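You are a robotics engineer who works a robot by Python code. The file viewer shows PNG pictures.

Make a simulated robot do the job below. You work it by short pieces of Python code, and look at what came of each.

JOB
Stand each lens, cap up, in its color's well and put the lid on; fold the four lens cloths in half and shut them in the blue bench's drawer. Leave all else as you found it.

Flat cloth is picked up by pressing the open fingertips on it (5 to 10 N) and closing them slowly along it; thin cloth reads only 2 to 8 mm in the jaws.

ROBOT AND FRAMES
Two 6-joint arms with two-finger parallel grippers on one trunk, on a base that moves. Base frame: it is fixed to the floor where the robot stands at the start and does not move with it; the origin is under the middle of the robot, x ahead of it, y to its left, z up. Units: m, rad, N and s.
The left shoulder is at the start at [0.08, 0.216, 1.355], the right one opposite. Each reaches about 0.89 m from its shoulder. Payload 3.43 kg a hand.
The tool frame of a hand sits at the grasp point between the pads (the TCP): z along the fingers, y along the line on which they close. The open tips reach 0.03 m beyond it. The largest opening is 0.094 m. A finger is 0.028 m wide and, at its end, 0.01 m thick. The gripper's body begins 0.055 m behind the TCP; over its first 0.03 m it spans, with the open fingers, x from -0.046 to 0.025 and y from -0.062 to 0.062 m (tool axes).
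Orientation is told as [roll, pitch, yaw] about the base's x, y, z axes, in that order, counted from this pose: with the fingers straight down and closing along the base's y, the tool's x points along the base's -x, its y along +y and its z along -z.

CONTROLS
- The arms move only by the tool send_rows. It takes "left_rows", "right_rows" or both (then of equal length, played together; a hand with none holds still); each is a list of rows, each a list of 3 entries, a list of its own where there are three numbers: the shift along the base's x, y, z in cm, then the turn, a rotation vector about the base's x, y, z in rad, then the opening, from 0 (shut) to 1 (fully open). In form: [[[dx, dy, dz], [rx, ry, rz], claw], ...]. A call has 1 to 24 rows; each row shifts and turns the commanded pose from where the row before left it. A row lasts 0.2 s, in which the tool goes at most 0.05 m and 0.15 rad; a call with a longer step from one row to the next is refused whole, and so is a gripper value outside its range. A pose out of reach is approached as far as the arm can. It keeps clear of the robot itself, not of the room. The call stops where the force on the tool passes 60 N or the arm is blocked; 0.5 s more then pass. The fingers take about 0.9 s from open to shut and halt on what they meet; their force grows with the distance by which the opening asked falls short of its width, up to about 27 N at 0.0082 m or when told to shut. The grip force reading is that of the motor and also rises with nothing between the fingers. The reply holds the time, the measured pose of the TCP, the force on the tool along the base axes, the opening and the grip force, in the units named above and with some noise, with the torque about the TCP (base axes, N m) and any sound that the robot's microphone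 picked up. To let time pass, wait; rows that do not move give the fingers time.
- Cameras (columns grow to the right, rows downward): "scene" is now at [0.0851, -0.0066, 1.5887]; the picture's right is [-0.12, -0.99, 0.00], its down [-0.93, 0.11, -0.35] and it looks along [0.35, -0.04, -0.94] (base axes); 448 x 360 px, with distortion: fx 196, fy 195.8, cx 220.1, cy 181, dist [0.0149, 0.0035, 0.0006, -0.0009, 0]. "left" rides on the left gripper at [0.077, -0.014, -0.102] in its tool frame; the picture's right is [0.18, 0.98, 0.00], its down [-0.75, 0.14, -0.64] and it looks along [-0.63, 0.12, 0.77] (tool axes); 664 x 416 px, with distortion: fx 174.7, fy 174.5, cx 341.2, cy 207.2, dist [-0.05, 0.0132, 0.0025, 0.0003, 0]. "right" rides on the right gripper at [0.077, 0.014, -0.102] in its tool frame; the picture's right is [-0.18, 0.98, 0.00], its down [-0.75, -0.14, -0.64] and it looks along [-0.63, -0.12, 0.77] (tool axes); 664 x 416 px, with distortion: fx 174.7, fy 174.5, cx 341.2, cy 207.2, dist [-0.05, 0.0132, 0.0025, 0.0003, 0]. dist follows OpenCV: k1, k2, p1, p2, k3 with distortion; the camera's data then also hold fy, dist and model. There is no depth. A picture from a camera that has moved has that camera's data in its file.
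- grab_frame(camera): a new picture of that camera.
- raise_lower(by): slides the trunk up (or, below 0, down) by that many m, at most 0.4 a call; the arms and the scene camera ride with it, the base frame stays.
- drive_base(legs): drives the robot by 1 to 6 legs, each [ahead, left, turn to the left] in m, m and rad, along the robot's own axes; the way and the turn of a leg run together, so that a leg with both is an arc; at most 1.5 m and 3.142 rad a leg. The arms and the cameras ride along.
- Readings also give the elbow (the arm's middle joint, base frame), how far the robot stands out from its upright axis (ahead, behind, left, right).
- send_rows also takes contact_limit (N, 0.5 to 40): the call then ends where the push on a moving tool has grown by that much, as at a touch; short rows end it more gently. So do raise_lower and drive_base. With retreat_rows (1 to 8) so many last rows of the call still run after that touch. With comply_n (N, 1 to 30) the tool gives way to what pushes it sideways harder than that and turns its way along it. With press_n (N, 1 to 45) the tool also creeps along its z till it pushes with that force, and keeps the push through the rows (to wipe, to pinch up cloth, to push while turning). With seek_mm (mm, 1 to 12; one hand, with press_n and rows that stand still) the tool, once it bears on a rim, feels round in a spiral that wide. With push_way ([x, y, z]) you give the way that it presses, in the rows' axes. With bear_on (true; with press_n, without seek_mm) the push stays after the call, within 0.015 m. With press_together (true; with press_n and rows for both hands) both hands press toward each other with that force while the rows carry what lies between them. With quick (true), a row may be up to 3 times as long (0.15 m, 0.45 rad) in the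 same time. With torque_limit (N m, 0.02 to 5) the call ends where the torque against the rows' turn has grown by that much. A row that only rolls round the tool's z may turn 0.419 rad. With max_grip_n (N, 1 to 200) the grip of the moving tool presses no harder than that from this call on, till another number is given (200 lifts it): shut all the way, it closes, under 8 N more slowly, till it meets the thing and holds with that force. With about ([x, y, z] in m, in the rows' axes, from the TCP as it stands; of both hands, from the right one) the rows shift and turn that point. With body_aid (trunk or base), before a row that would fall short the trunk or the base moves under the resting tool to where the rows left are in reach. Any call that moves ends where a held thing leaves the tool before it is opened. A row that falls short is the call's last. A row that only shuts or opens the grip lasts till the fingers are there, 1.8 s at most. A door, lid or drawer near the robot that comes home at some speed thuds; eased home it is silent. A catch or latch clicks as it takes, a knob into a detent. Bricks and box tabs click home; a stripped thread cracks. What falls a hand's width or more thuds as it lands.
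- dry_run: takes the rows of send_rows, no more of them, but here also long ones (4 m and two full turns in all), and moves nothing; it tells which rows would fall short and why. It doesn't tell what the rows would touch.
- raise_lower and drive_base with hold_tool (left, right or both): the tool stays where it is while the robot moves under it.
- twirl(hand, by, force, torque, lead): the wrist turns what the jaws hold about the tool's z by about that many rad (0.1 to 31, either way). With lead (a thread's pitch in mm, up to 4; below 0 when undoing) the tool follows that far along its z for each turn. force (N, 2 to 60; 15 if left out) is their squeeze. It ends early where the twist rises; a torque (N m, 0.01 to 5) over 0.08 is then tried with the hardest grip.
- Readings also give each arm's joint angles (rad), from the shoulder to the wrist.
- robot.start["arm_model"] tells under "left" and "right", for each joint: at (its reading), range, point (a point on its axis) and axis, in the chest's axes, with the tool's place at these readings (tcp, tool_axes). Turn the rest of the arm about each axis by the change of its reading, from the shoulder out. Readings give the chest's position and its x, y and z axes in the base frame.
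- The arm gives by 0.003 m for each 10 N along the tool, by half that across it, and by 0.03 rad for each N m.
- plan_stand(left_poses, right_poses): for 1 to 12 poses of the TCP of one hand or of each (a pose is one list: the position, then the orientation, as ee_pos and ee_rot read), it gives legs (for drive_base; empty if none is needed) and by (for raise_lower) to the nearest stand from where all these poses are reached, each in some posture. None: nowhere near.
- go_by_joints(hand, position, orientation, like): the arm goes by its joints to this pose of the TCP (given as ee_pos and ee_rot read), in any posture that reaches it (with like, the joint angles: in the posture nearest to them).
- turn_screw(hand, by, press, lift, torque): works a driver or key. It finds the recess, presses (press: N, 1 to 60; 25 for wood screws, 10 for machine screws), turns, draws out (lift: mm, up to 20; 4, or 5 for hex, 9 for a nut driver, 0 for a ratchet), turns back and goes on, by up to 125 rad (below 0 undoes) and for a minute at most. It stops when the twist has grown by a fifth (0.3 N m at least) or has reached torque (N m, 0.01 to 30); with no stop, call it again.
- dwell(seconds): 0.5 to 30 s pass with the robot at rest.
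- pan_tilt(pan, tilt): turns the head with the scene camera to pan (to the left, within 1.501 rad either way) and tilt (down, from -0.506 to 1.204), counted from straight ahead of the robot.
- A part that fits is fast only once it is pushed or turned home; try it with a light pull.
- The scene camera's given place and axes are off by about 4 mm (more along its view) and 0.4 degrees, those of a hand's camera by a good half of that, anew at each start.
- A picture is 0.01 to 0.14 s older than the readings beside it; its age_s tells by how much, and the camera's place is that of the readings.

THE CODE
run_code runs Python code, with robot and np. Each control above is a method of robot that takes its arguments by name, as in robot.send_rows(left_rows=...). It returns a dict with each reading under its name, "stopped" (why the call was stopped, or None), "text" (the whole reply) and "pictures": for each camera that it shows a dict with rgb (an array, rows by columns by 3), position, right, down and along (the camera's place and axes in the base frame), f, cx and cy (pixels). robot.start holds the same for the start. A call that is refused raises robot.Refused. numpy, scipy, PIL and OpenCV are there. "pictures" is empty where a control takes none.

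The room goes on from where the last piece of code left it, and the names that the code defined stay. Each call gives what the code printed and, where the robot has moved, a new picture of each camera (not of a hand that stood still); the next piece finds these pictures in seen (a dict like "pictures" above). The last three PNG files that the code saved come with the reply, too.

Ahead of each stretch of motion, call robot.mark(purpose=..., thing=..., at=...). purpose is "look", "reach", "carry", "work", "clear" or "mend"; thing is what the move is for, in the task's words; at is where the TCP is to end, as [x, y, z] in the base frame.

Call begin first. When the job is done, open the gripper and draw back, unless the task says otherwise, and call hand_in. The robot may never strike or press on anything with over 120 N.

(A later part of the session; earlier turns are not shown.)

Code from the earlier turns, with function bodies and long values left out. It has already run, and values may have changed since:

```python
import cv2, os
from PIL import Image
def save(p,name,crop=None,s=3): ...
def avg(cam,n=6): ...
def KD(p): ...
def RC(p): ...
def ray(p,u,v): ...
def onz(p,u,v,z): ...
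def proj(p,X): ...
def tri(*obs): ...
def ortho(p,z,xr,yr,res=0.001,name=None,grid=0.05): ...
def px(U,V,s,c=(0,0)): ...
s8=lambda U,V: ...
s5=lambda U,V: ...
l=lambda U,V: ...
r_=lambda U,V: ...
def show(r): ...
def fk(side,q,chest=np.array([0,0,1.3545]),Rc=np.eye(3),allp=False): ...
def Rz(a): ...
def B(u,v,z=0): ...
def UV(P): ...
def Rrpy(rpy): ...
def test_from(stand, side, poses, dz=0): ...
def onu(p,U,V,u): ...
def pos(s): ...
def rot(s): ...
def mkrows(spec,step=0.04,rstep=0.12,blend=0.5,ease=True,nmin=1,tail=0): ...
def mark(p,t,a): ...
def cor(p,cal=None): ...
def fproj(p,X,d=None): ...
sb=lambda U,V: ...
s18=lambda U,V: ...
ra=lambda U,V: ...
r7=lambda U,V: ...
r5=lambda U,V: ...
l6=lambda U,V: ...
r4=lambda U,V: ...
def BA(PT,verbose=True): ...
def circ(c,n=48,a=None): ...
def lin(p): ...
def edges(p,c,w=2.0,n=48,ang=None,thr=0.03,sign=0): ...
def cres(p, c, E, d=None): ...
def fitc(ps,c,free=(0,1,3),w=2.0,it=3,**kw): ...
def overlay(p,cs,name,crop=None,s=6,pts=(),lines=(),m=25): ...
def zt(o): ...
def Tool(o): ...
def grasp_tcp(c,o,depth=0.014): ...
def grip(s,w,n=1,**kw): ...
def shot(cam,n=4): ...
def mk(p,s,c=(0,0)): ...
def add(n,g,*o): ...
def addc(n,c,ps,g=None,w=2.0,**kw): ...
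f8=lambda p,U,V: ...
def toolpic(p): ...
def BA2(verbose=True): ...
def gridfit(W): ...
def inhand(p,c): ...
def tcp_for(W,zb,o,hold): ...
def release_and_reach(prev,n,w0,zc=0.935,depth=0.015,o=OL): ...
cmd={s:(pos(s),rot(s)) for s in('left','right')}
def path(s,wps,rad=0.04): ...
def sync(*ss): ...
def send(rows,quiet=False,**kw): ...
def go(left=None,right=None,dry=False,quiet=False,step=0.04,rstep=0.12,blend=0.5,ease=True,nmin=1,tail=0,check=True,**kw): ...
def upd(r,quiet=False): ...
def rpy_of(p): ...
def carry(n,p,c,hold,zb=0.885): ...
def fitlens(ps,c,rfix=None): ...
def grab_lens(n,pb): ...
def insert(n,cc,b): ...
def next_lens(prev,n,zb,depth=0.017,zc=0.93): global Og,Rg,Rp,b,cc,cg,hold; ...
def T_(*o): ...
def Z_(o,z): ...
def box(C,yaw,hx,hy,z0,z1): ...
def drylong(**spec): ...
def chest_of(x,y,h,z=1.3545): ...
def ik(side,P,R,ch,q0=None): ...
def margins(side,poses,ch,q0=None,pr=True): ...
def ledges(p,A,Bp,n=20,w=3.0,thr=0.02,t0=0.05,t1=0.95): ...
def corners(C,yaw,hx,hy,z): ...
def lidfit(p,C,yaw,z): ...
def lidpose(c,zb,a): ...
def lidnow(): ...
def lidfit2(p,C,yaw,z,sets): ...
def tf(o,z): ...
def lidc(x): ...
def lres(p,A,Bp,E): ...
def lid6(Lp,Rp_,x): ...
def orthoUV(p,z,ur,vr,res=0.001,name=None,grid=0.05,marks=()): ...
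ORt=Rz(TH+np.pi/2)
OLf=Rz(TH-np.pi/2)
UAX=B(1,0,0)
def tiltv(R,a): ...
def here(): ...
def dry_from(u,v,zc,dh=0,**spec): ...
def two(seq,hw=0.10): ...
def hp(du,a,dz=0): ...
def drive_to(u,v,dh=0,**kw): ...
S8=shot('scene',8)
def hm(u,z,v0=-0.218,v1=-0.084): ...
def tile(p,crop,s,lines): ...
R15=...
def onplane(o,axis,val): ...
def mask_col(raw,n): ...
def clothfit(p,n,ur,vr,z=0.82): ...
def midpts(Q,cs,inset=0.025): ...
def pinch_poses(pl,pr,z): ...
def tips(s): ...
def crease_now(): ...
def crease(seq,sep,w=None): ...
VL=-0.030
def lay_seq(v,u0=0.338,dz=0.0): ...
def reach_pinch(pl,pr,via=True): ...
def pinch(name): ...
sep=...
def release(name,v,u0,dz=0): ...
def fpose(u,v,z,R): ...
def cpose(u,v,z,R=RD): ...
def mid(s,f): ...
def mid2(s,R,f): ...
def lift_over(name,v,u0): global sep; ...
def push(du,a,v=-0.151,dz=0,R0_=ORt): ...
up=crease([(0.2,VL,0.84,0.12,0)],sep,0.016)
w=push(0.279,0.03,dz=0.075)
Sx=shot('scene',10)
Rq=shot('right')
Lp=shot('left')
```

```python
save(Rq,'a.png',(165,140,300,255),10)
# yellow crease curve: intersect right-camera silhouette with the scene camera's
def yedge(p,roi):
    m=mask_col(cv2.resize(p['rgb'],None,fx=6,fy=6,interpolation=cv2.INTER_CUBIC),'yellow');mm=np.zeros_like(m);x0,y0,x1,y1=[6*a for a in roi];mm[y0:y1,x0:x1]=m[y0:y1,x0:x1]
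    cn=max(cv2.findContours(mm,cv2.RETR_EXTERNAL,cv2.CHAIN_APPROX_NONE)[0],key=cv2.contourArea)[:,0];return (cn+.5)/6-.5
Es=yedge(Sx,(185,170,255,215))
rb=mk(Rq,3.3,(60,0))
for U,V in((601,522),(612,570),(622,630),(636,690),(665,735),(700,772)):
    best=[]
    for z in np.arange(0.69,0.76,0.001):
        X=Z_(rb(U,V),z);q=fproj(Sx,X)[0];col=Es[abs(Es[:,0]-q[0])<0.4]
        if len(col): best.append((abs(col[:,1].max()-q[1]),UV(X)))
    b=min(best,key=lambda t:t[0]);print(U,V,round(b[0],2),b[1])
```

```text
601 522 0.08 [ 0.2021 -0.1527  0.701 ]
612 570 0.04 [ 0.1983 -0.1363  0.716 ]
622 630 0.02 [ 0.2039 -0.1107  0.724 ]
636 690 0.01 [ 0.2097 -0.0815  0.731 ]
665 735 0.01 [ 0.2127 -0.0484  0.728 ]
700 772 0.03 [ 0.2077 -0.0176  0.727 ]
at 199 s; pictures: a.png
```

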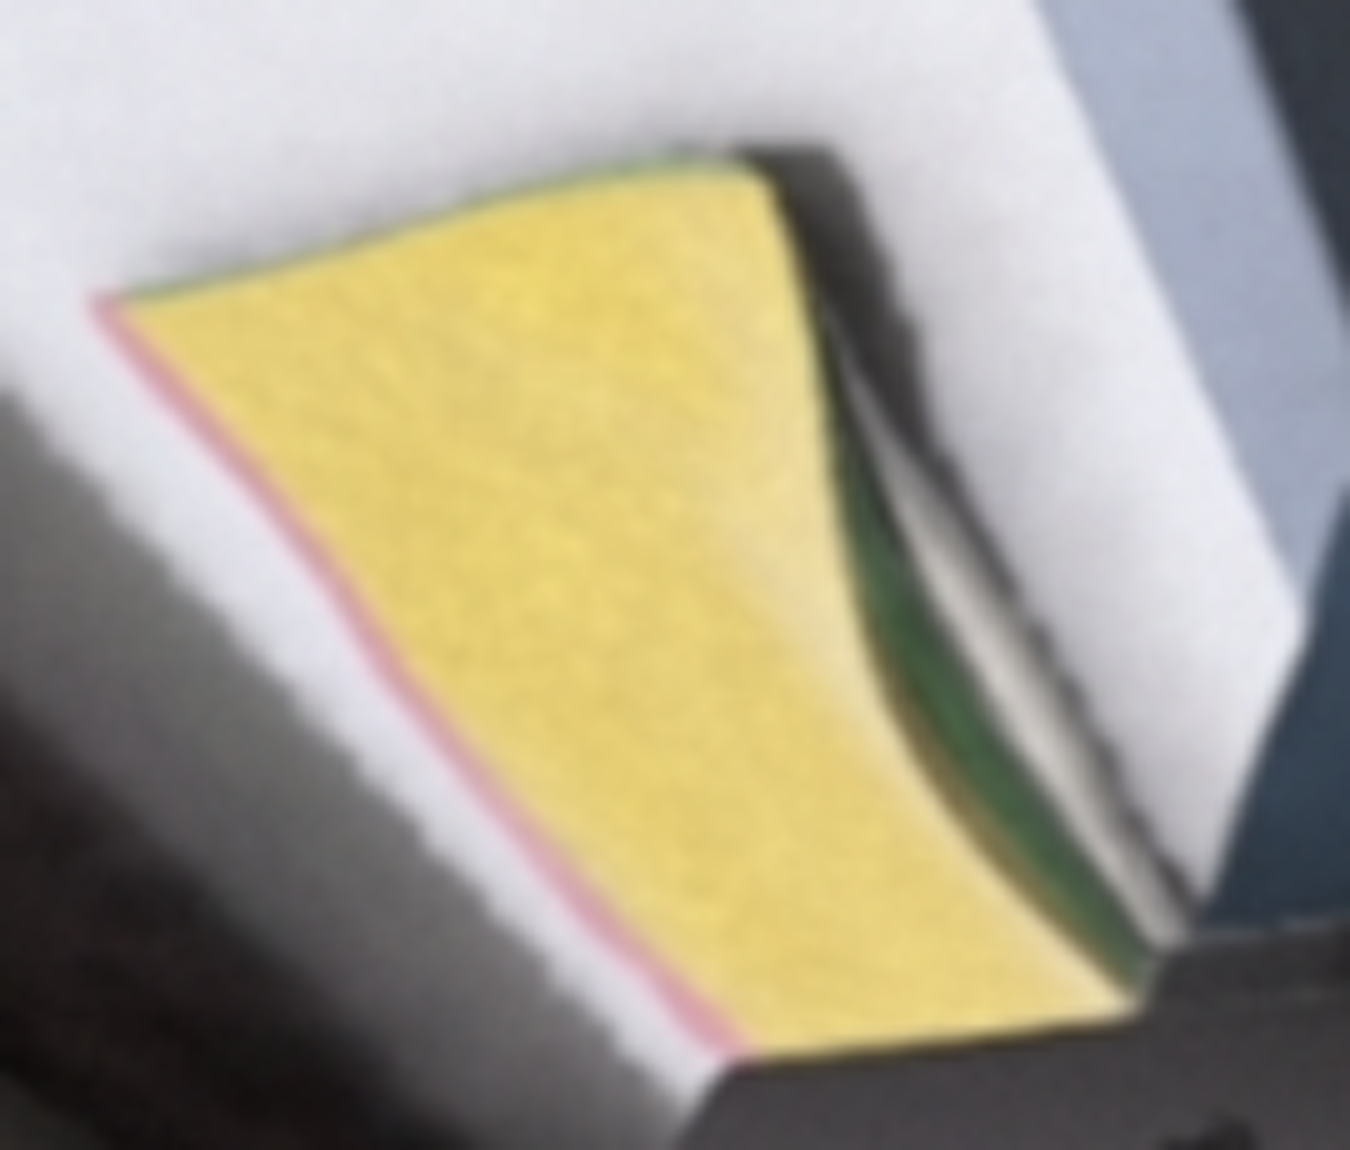

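```python
Rp_=tiltv(ORt,0.05);vp=-0.068
def tp_(u,z,w=0.0): return (B(u,vp,z)-0.031*zt(Rp_),Rp_,w)
mark('work','lens cloths',tp_(0.213,0.704)[0])
go(right=[(B(0.08,-0.135,0.852),ORt,0.02),(B(0.2,-0.08,0.85),Rp_,0.004),tp_(0.234,0.77,0.004),tp_(0.234,0.735,0.004)],step=0.035,blend=0.4,quiet=True)
r=go(right=[tp_(0.226,0.72,0.004),tp_(0.214,0.707,0.004),tp_(0.212,0.70,0.004)],step=0.006,ease=False,contact_limit=6)
print(UV(tips('right')))
Rq=shot('right');save(Rq,'a.png',(230,90,450,250),5)
```

```text
t 203.9 stopped: None
   left [0.1908 0.2205 0.9   ] uv [0.2205 0.1908] rot [0.148, -0.004, -1.428] F [-0.9, -0.9, 0.4] w 0.094 g 0.0
   right [ 0.2188 -0.0365  0.7312] uv [ 0.2113 -0.0675] rot [-0.051, 0.002, 1.717] F [2.3, -0.4, 0.2] w 0.0039 g 0.1
[ 0.2129 -0.0676  0.7002]
at 204 s; pictures: scene, right, a.png
```

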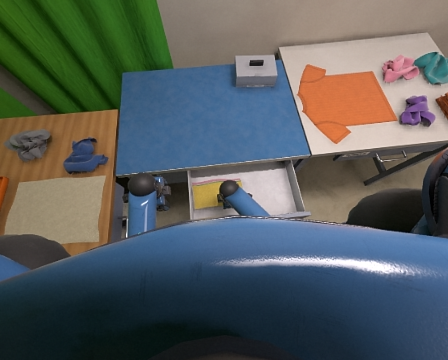

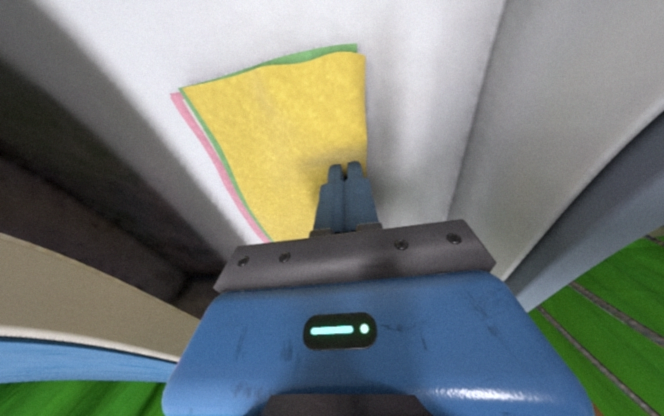

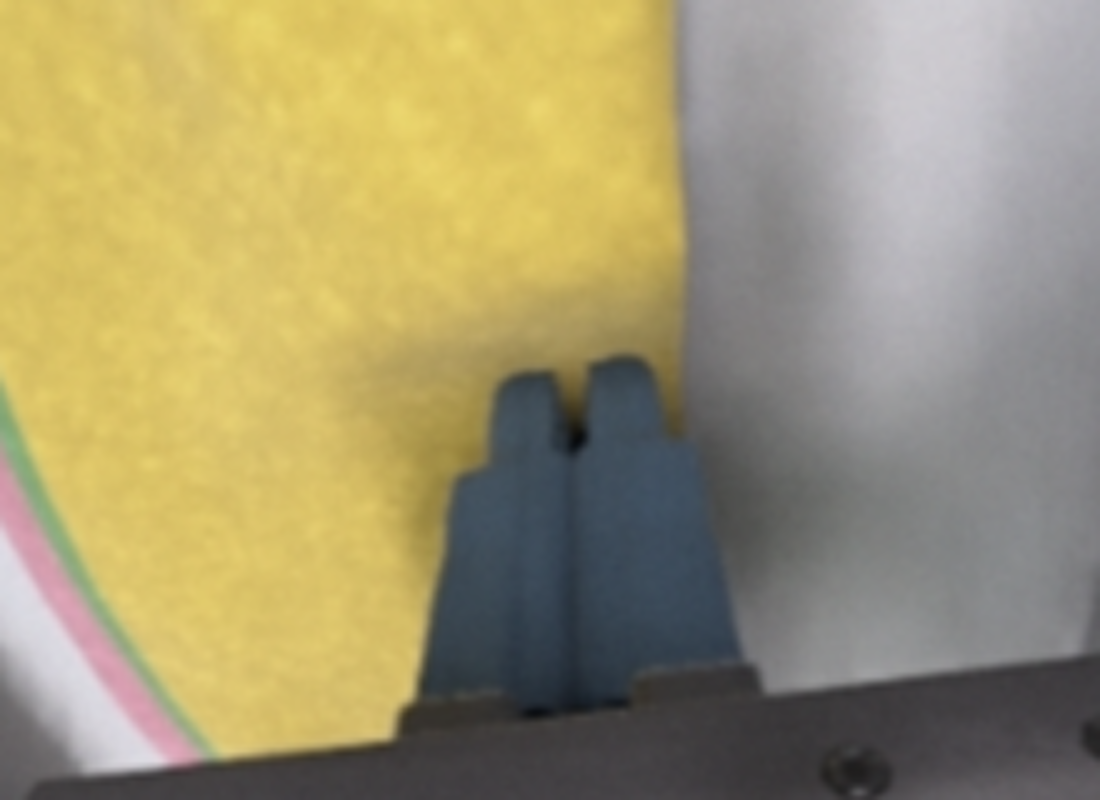

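```python
w=push(0.279,0.03,dz=0.06)
mark('reach','drawer',push(0.279,0.03)[0])
go(right=[tp_(0.212,0.74,0.004),(B(0.19,-0.08,0.85),Rp_,0.01),(B(0.055,-0.148,0.852),w[1],0.032),(w[0],w[1],0.032)],step=0.033,blend=0.4)
Sx=shot('scene',10);Rq=shot('right')
orthoUV(Sx,0.705,(0.1,0.4),(-0.22,0.16),0.0004,'a.png');save(Rq,'b.png',(160,140,300,260),9)
```

```text
t 206.5 stopped: None
   left [0.1909 0.2205 0.9   ] uv [0.2206 0.1908] rot [0.148, -0.004, -1.428] F [-0.9, -1.0, 0.1] w 0.094 g 0.0
   right [ 0.0678 -0.1425  0.8145] uv [ 0.0466 -0.1508] rot [-0.031, 0.003, 1.716] F [0.2, -1.4, -1.6] w 0.0312 g 0.0
at 206 s; pictures: scene, right, a.png, b.png
```

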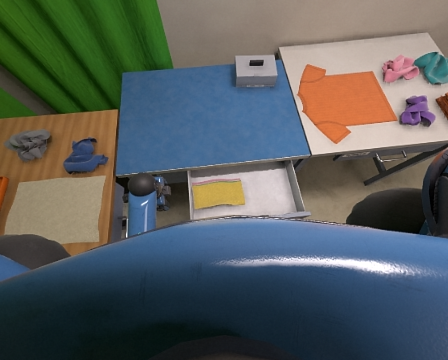

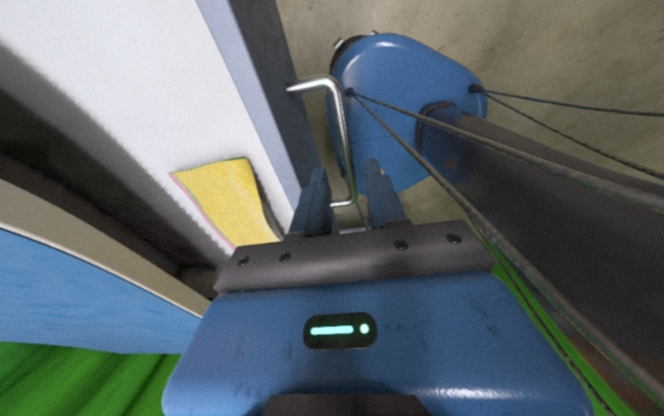

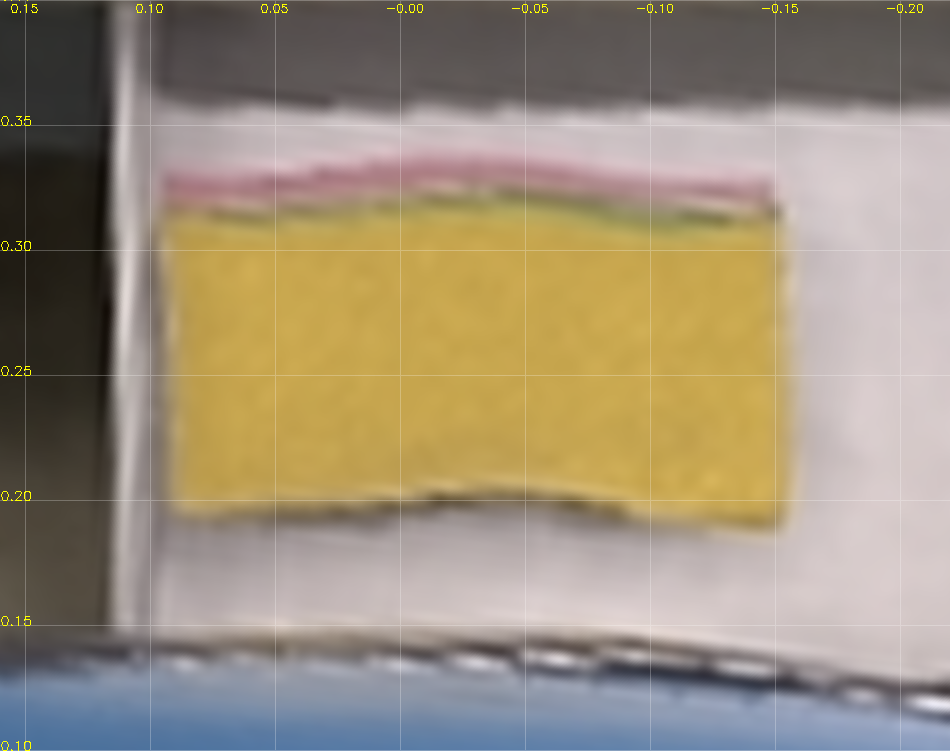

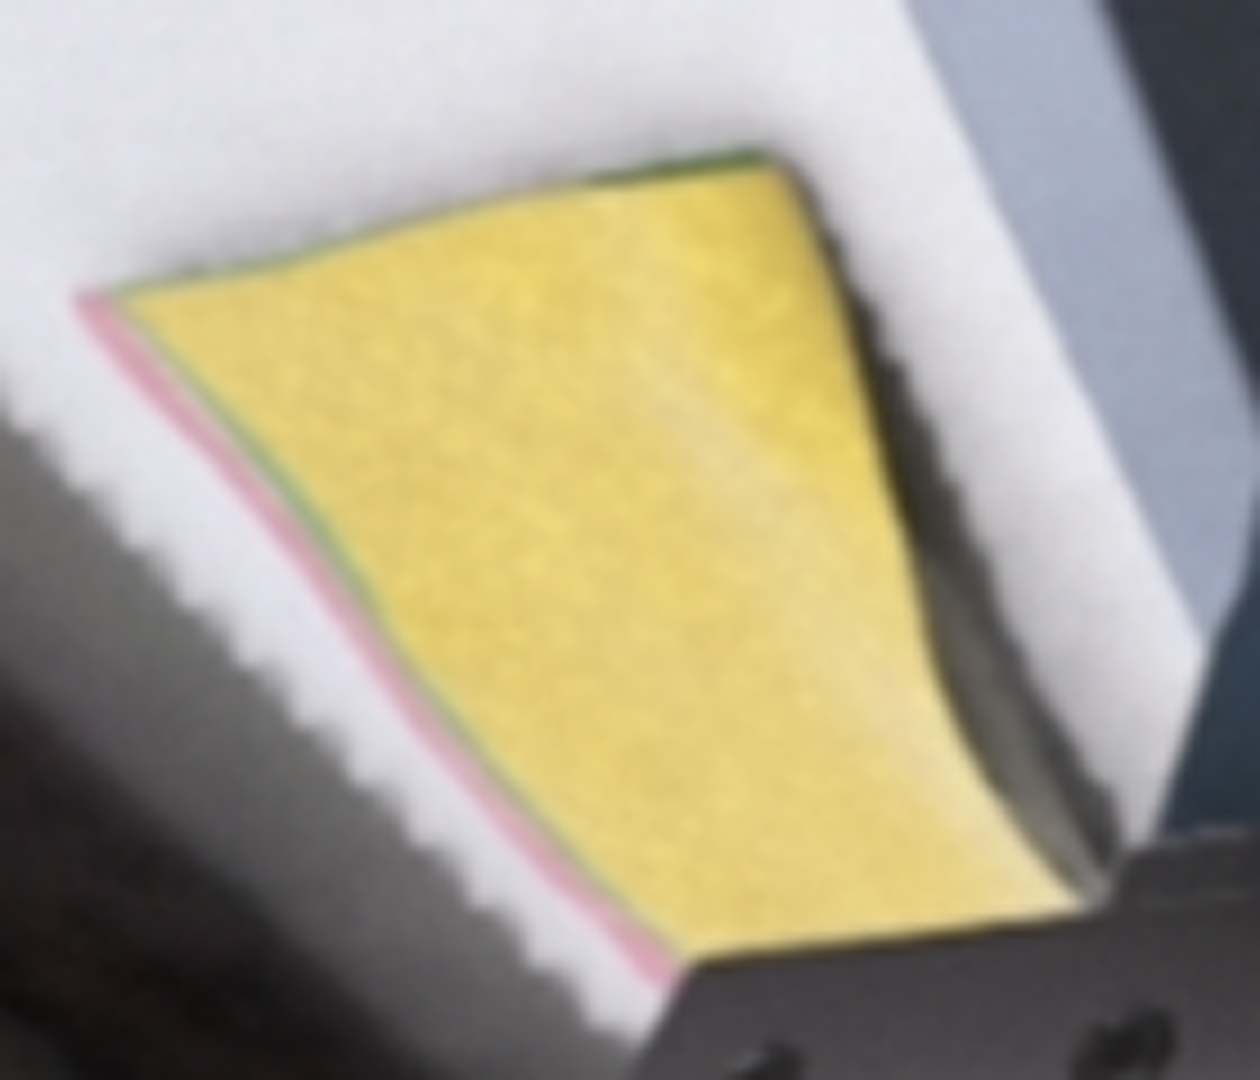

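```python
g=push(0.2785,0.03)
r=go(right=[(g[0],g[1],0.032)],step=0.02)
if abs(np.array(r['right_ft_force'])).max()<6:
    grip('right',0,n=1)
    mark('work','drawer',push(0,0.33)[0])
    r=go(right=[push(0.2,0.12)[:2],push(0.1,0.25)[:2],push(0.015,0.33)[:2]],step=0.016)
```

```text
t 208.0 stopped: None
   left [0.1908 0.2204 0.9   ] uv [0.2205 0.1907] rot [0.148, -0.004, -1.428] F [-0.8, -0.8, 0.3] w 0.094 g 0.1
   right [ 0.0687 -0.1424  0.7546] uv [ 0.0476 -0.1508] rot [-0.031, 0.003, 1.716] F [1.3, -2.2, 0.0] w 0.0312 g 0.1
t 208.7 stopped: None
   left [0.1913 0.2204 0.8999] uv [0.2209 0.1907] rot [0.147, -0.004, -1.428] F [-0.8, -0.8, 0.4] w 0.094 g 0.1
   right [ 0.0701 -0.142   0.7544] uv [ 0.049  -0.1506] rot [-0.033, 0.004, 1.719] F [3.4, -2.4, -0.7] w 0.0117 g 26.7
t 212.8 stopped: None
   left [0.1901 0.2199 0.9004] uv [0.2197 0.1903] rot [0.148, -0.004, -1.428] F [-1.2, -0.1, 0.3] w 0.094 g 0.1
   right [ 0.3187 -0.1068  0.7528] uv [ 0.3001 -0.1514] rot [-0.314, 0.002, 1.719] F [-8.1, -5.2, -0.6] w 0.0117 g 27.1
at 213 s; pictures: scene, right
```

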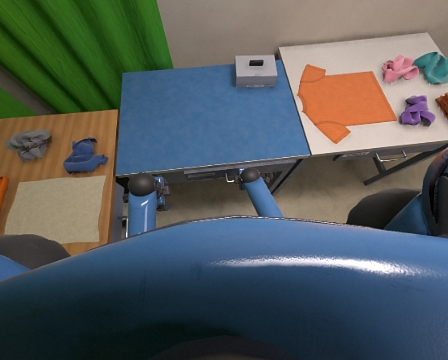

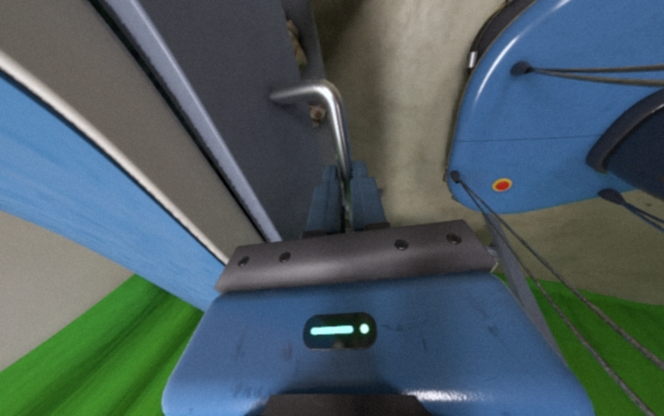

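```python
rows=[[list(UAX*0.45),[0,0,0],0]]*5+[[list(UAX*0.25),[0,0,0],0]]*2
r=send(dict(right_rows=rows),contact_limit=12)
Rq=shot('right');save(np.hstack([R15['rgb'][0:260,0:400],Rq['rgb'][0:260,0:400]]),'a.png',None,2)
```

```text
t 215.0 stopped: stopped in row 7 (right hand): the force on the tool changed by as much as was asked; the commanded pose now lies on the row's line, as far along as the tool got
  * heard: thud
  * stopped in row 7 (right hand): the force on the tool changed by as much as was asked; the commanded pose now lies on the row's line, as far along as the tool got
   left [0.1903 0.2203 0.9004] uv [0.2199 0.1907] rot [0.148, -0.004, -1.426] F [-0.8, 0.1, 0.3] w 0.094 g 0.0
   right [ 0.3401 -0.1037  0.7527] uv [ 0.3217 -0.1514] rot [-0.309, 0.004, 1.721] F [-3.1, -2.7, 0.6] w 0.0117 g 26.3
at 215 s; pictures: scene, right, a.png
```

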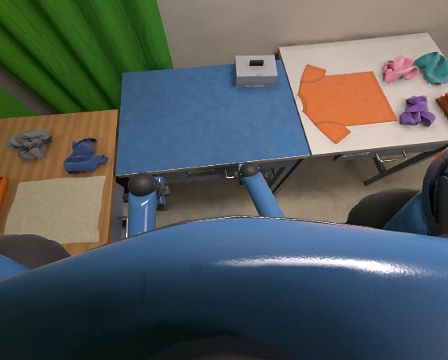

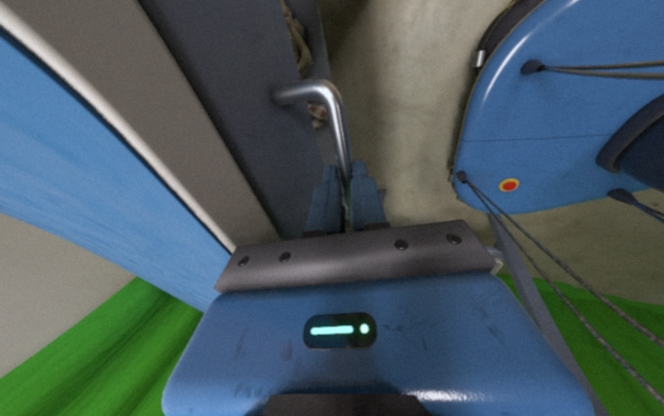

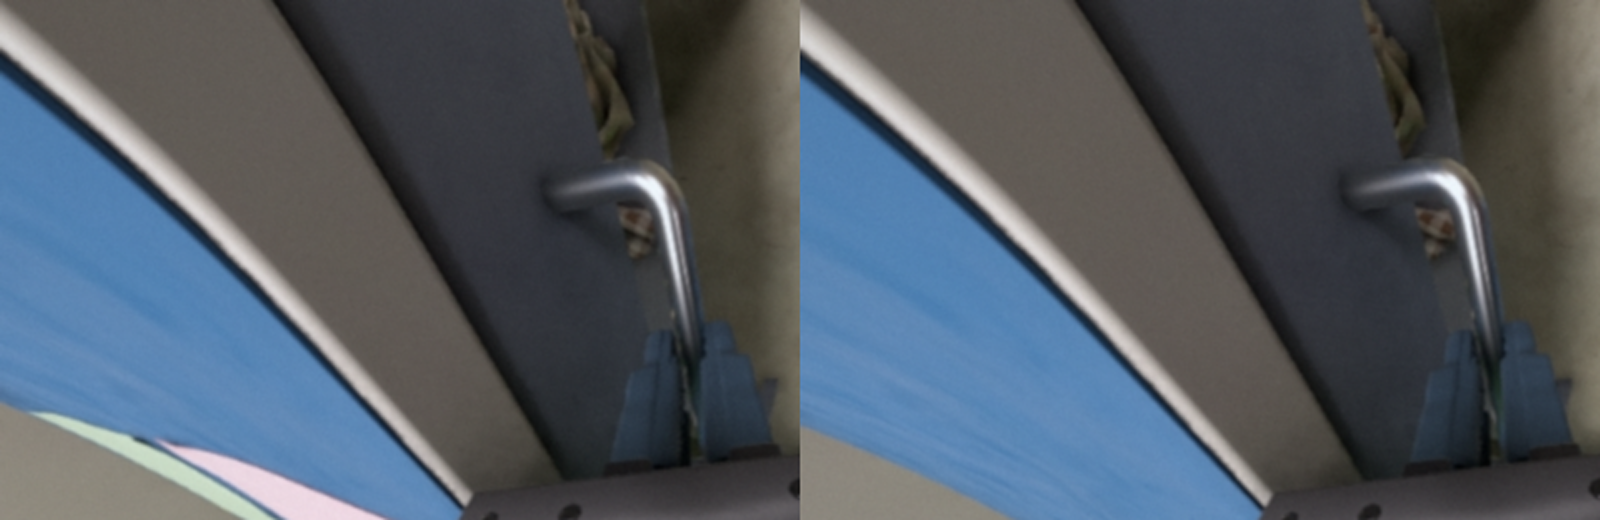

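```python
P,R=cmd['right'];end=B(0.23,-0.19,0.89)
mark('clear','drawer',end)
grip('right',0.032)
go(right=[(P-0.055*zt(R),R,0.032),(P-0.08*zt(R)-0.02*UAX,R,0.05),(end,tiltv(ORt,0.15),0.094)],step=0.028,blend=0.3)
Sx=shot('scene',10);Rq=shot('right')
save(Sx,'a.png',(0,20,448,250),3.4)
a=orthoUV(Sx,0.82,(0.2,1.1),(-1.0,0.95),0.0013);b=orthoUV(S8,0.82,(0.2,1.1),(-1.0,0.95),0.0013)
Image.fromarray(np.vstack([b,a])).save('b.png')
overlay(Rq,[],'c.png',(100,0,420,260),4,lines=hm(0.326,0.7365))
```

```text
t 215.8 stopped: None
   left [0.1911 0.2206 0.9   ] uv [0.2208 0.1909] rot [0.147, -0.004, -1.426] F [-0.8, 0.4, 0.5] w 0.094 g 0.0
   right [ 0.3428 -0.1027  0.7532] uv [ 0.3245 -0.1508] rot [-0.326, -0.004, 1.721] F [-0.5, -0.6, -0.6] w 0.032 g 0.0
t 217.7 stopped: None
   left [0.1908 0.2204 0.9   ] uv [0.2205 0.1907] rot [0.148, -0.004, -1.428] F [-0.8, 0.3, 0.6] w 0.094 g 0.0
   right [ 0.2565 -0.1544  0.8905] uv [ 0.2317 -0.1896] rot [-0.173, -0.002, 1.714] F [-0.1, -1.5, -2.2] w 0.0936 g 0.1
c.png crop (100, 0, 420, 260) s 4
at 218 s; pictures: scene, right, a.png, b.png, c.png
```

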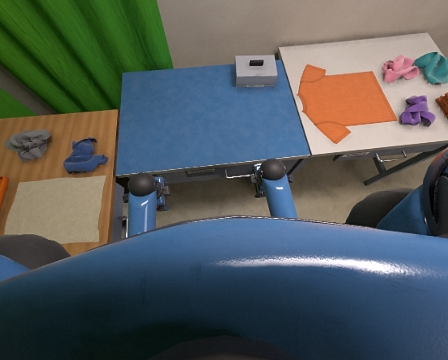

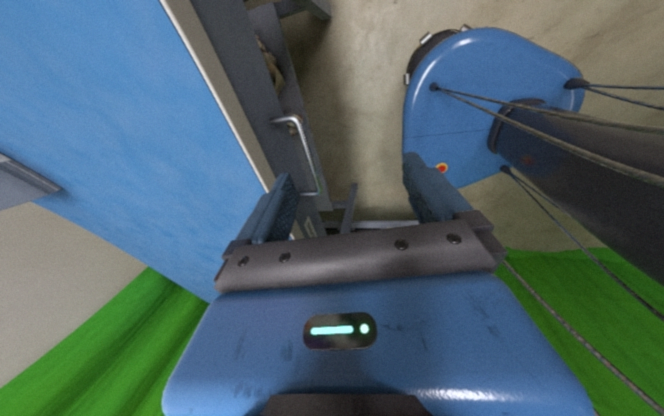

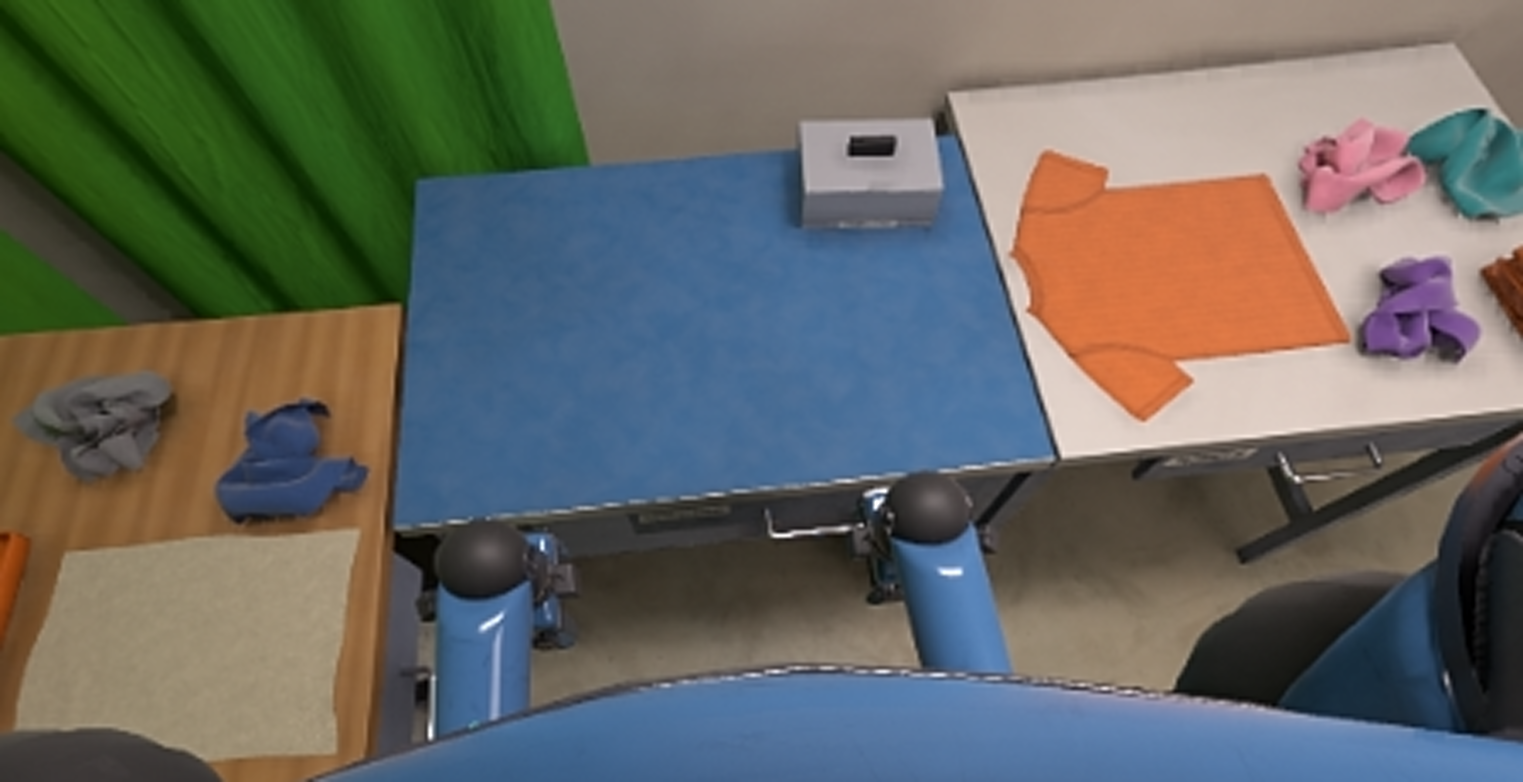

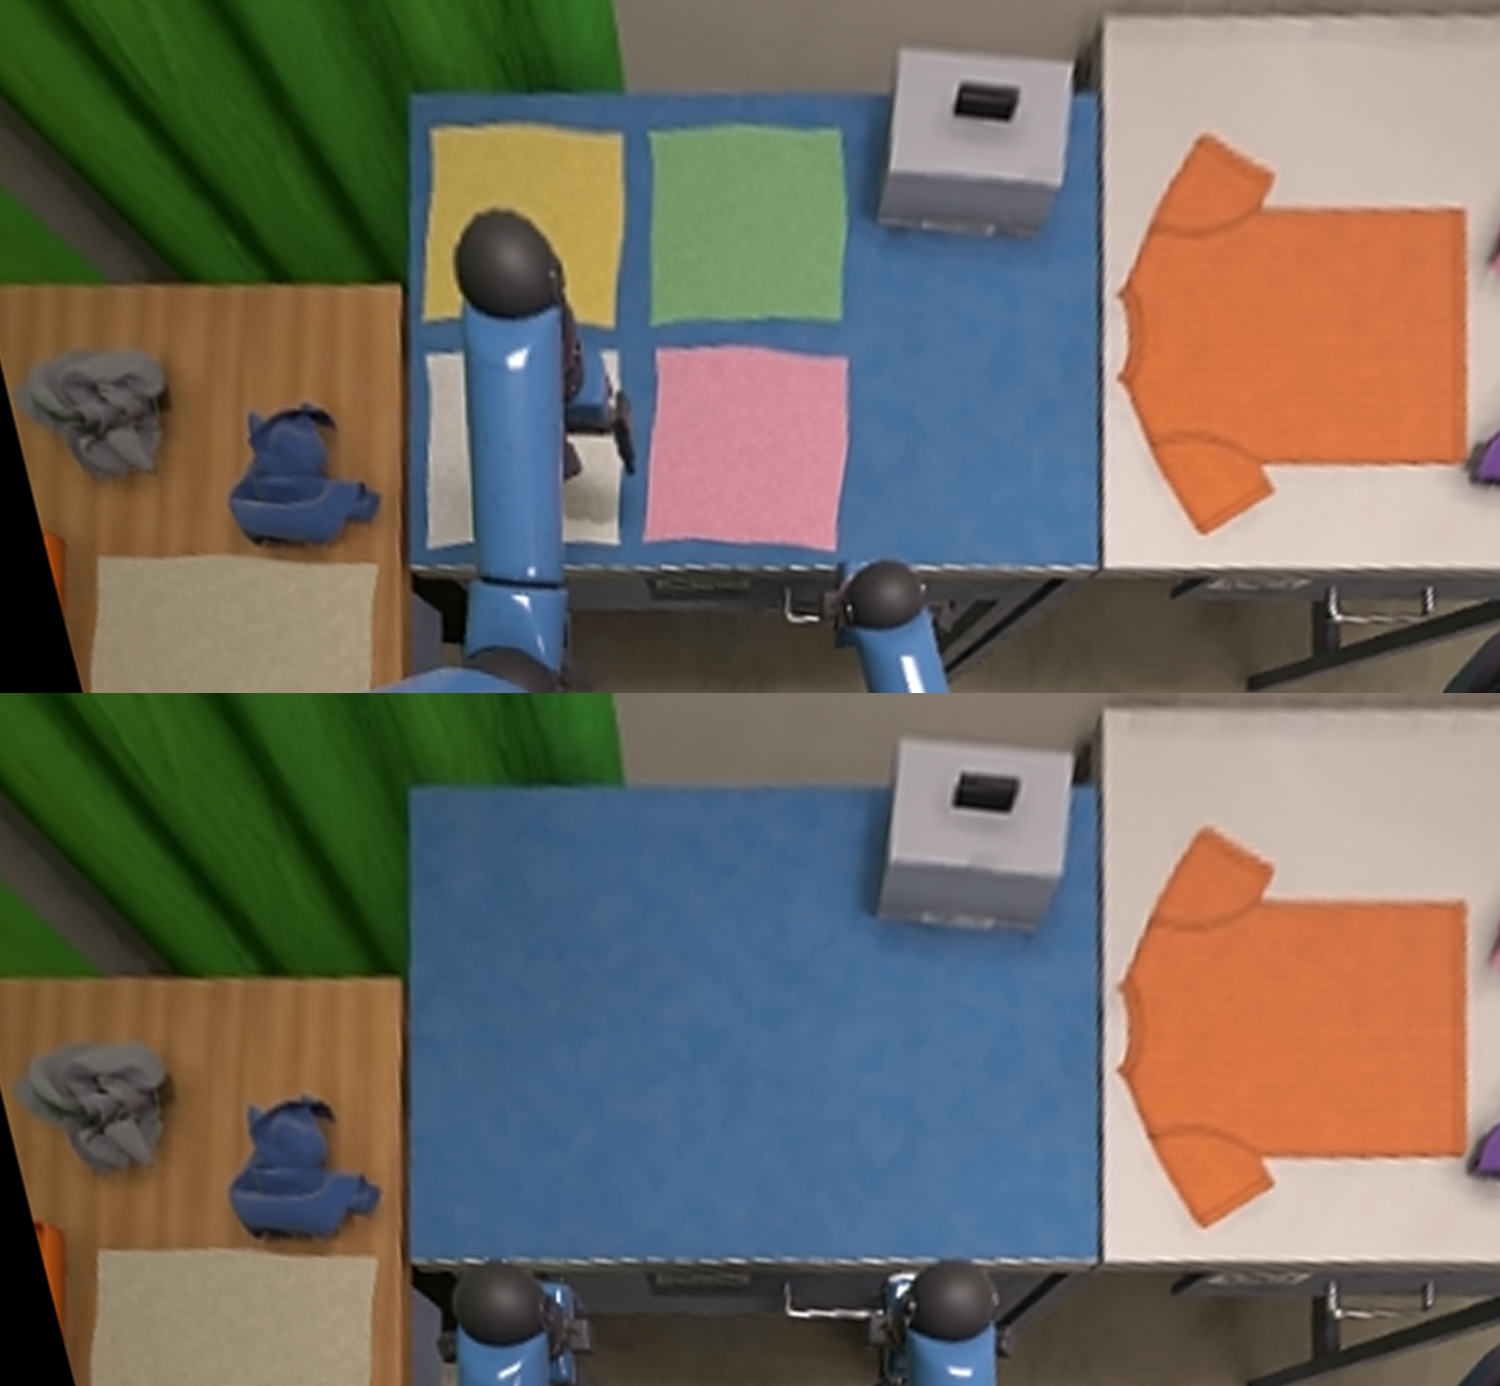

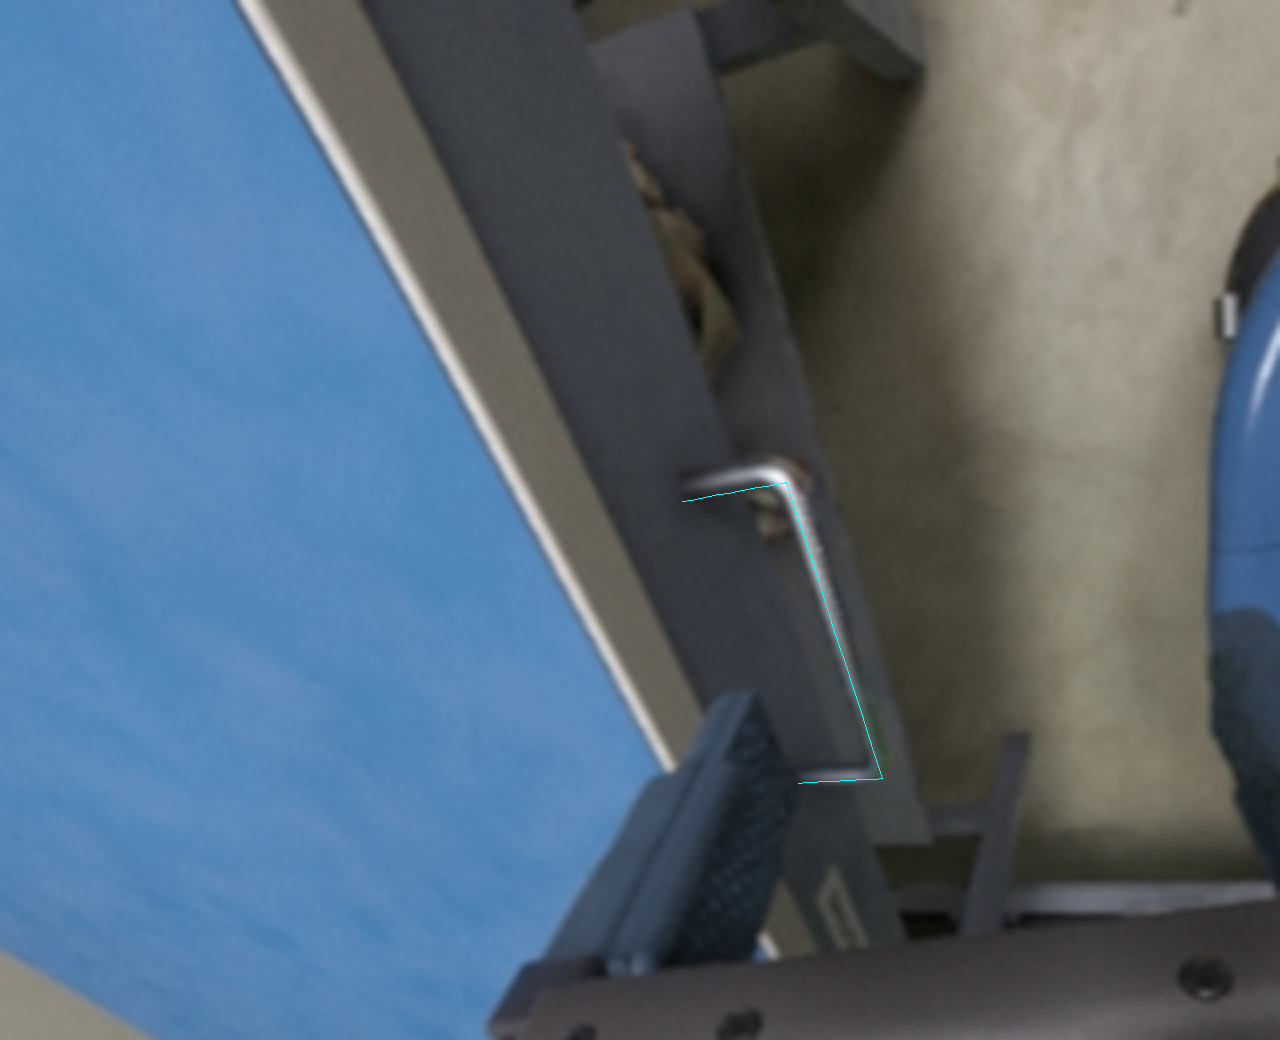

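Request:
hand_in()

```text
Handed in.
```

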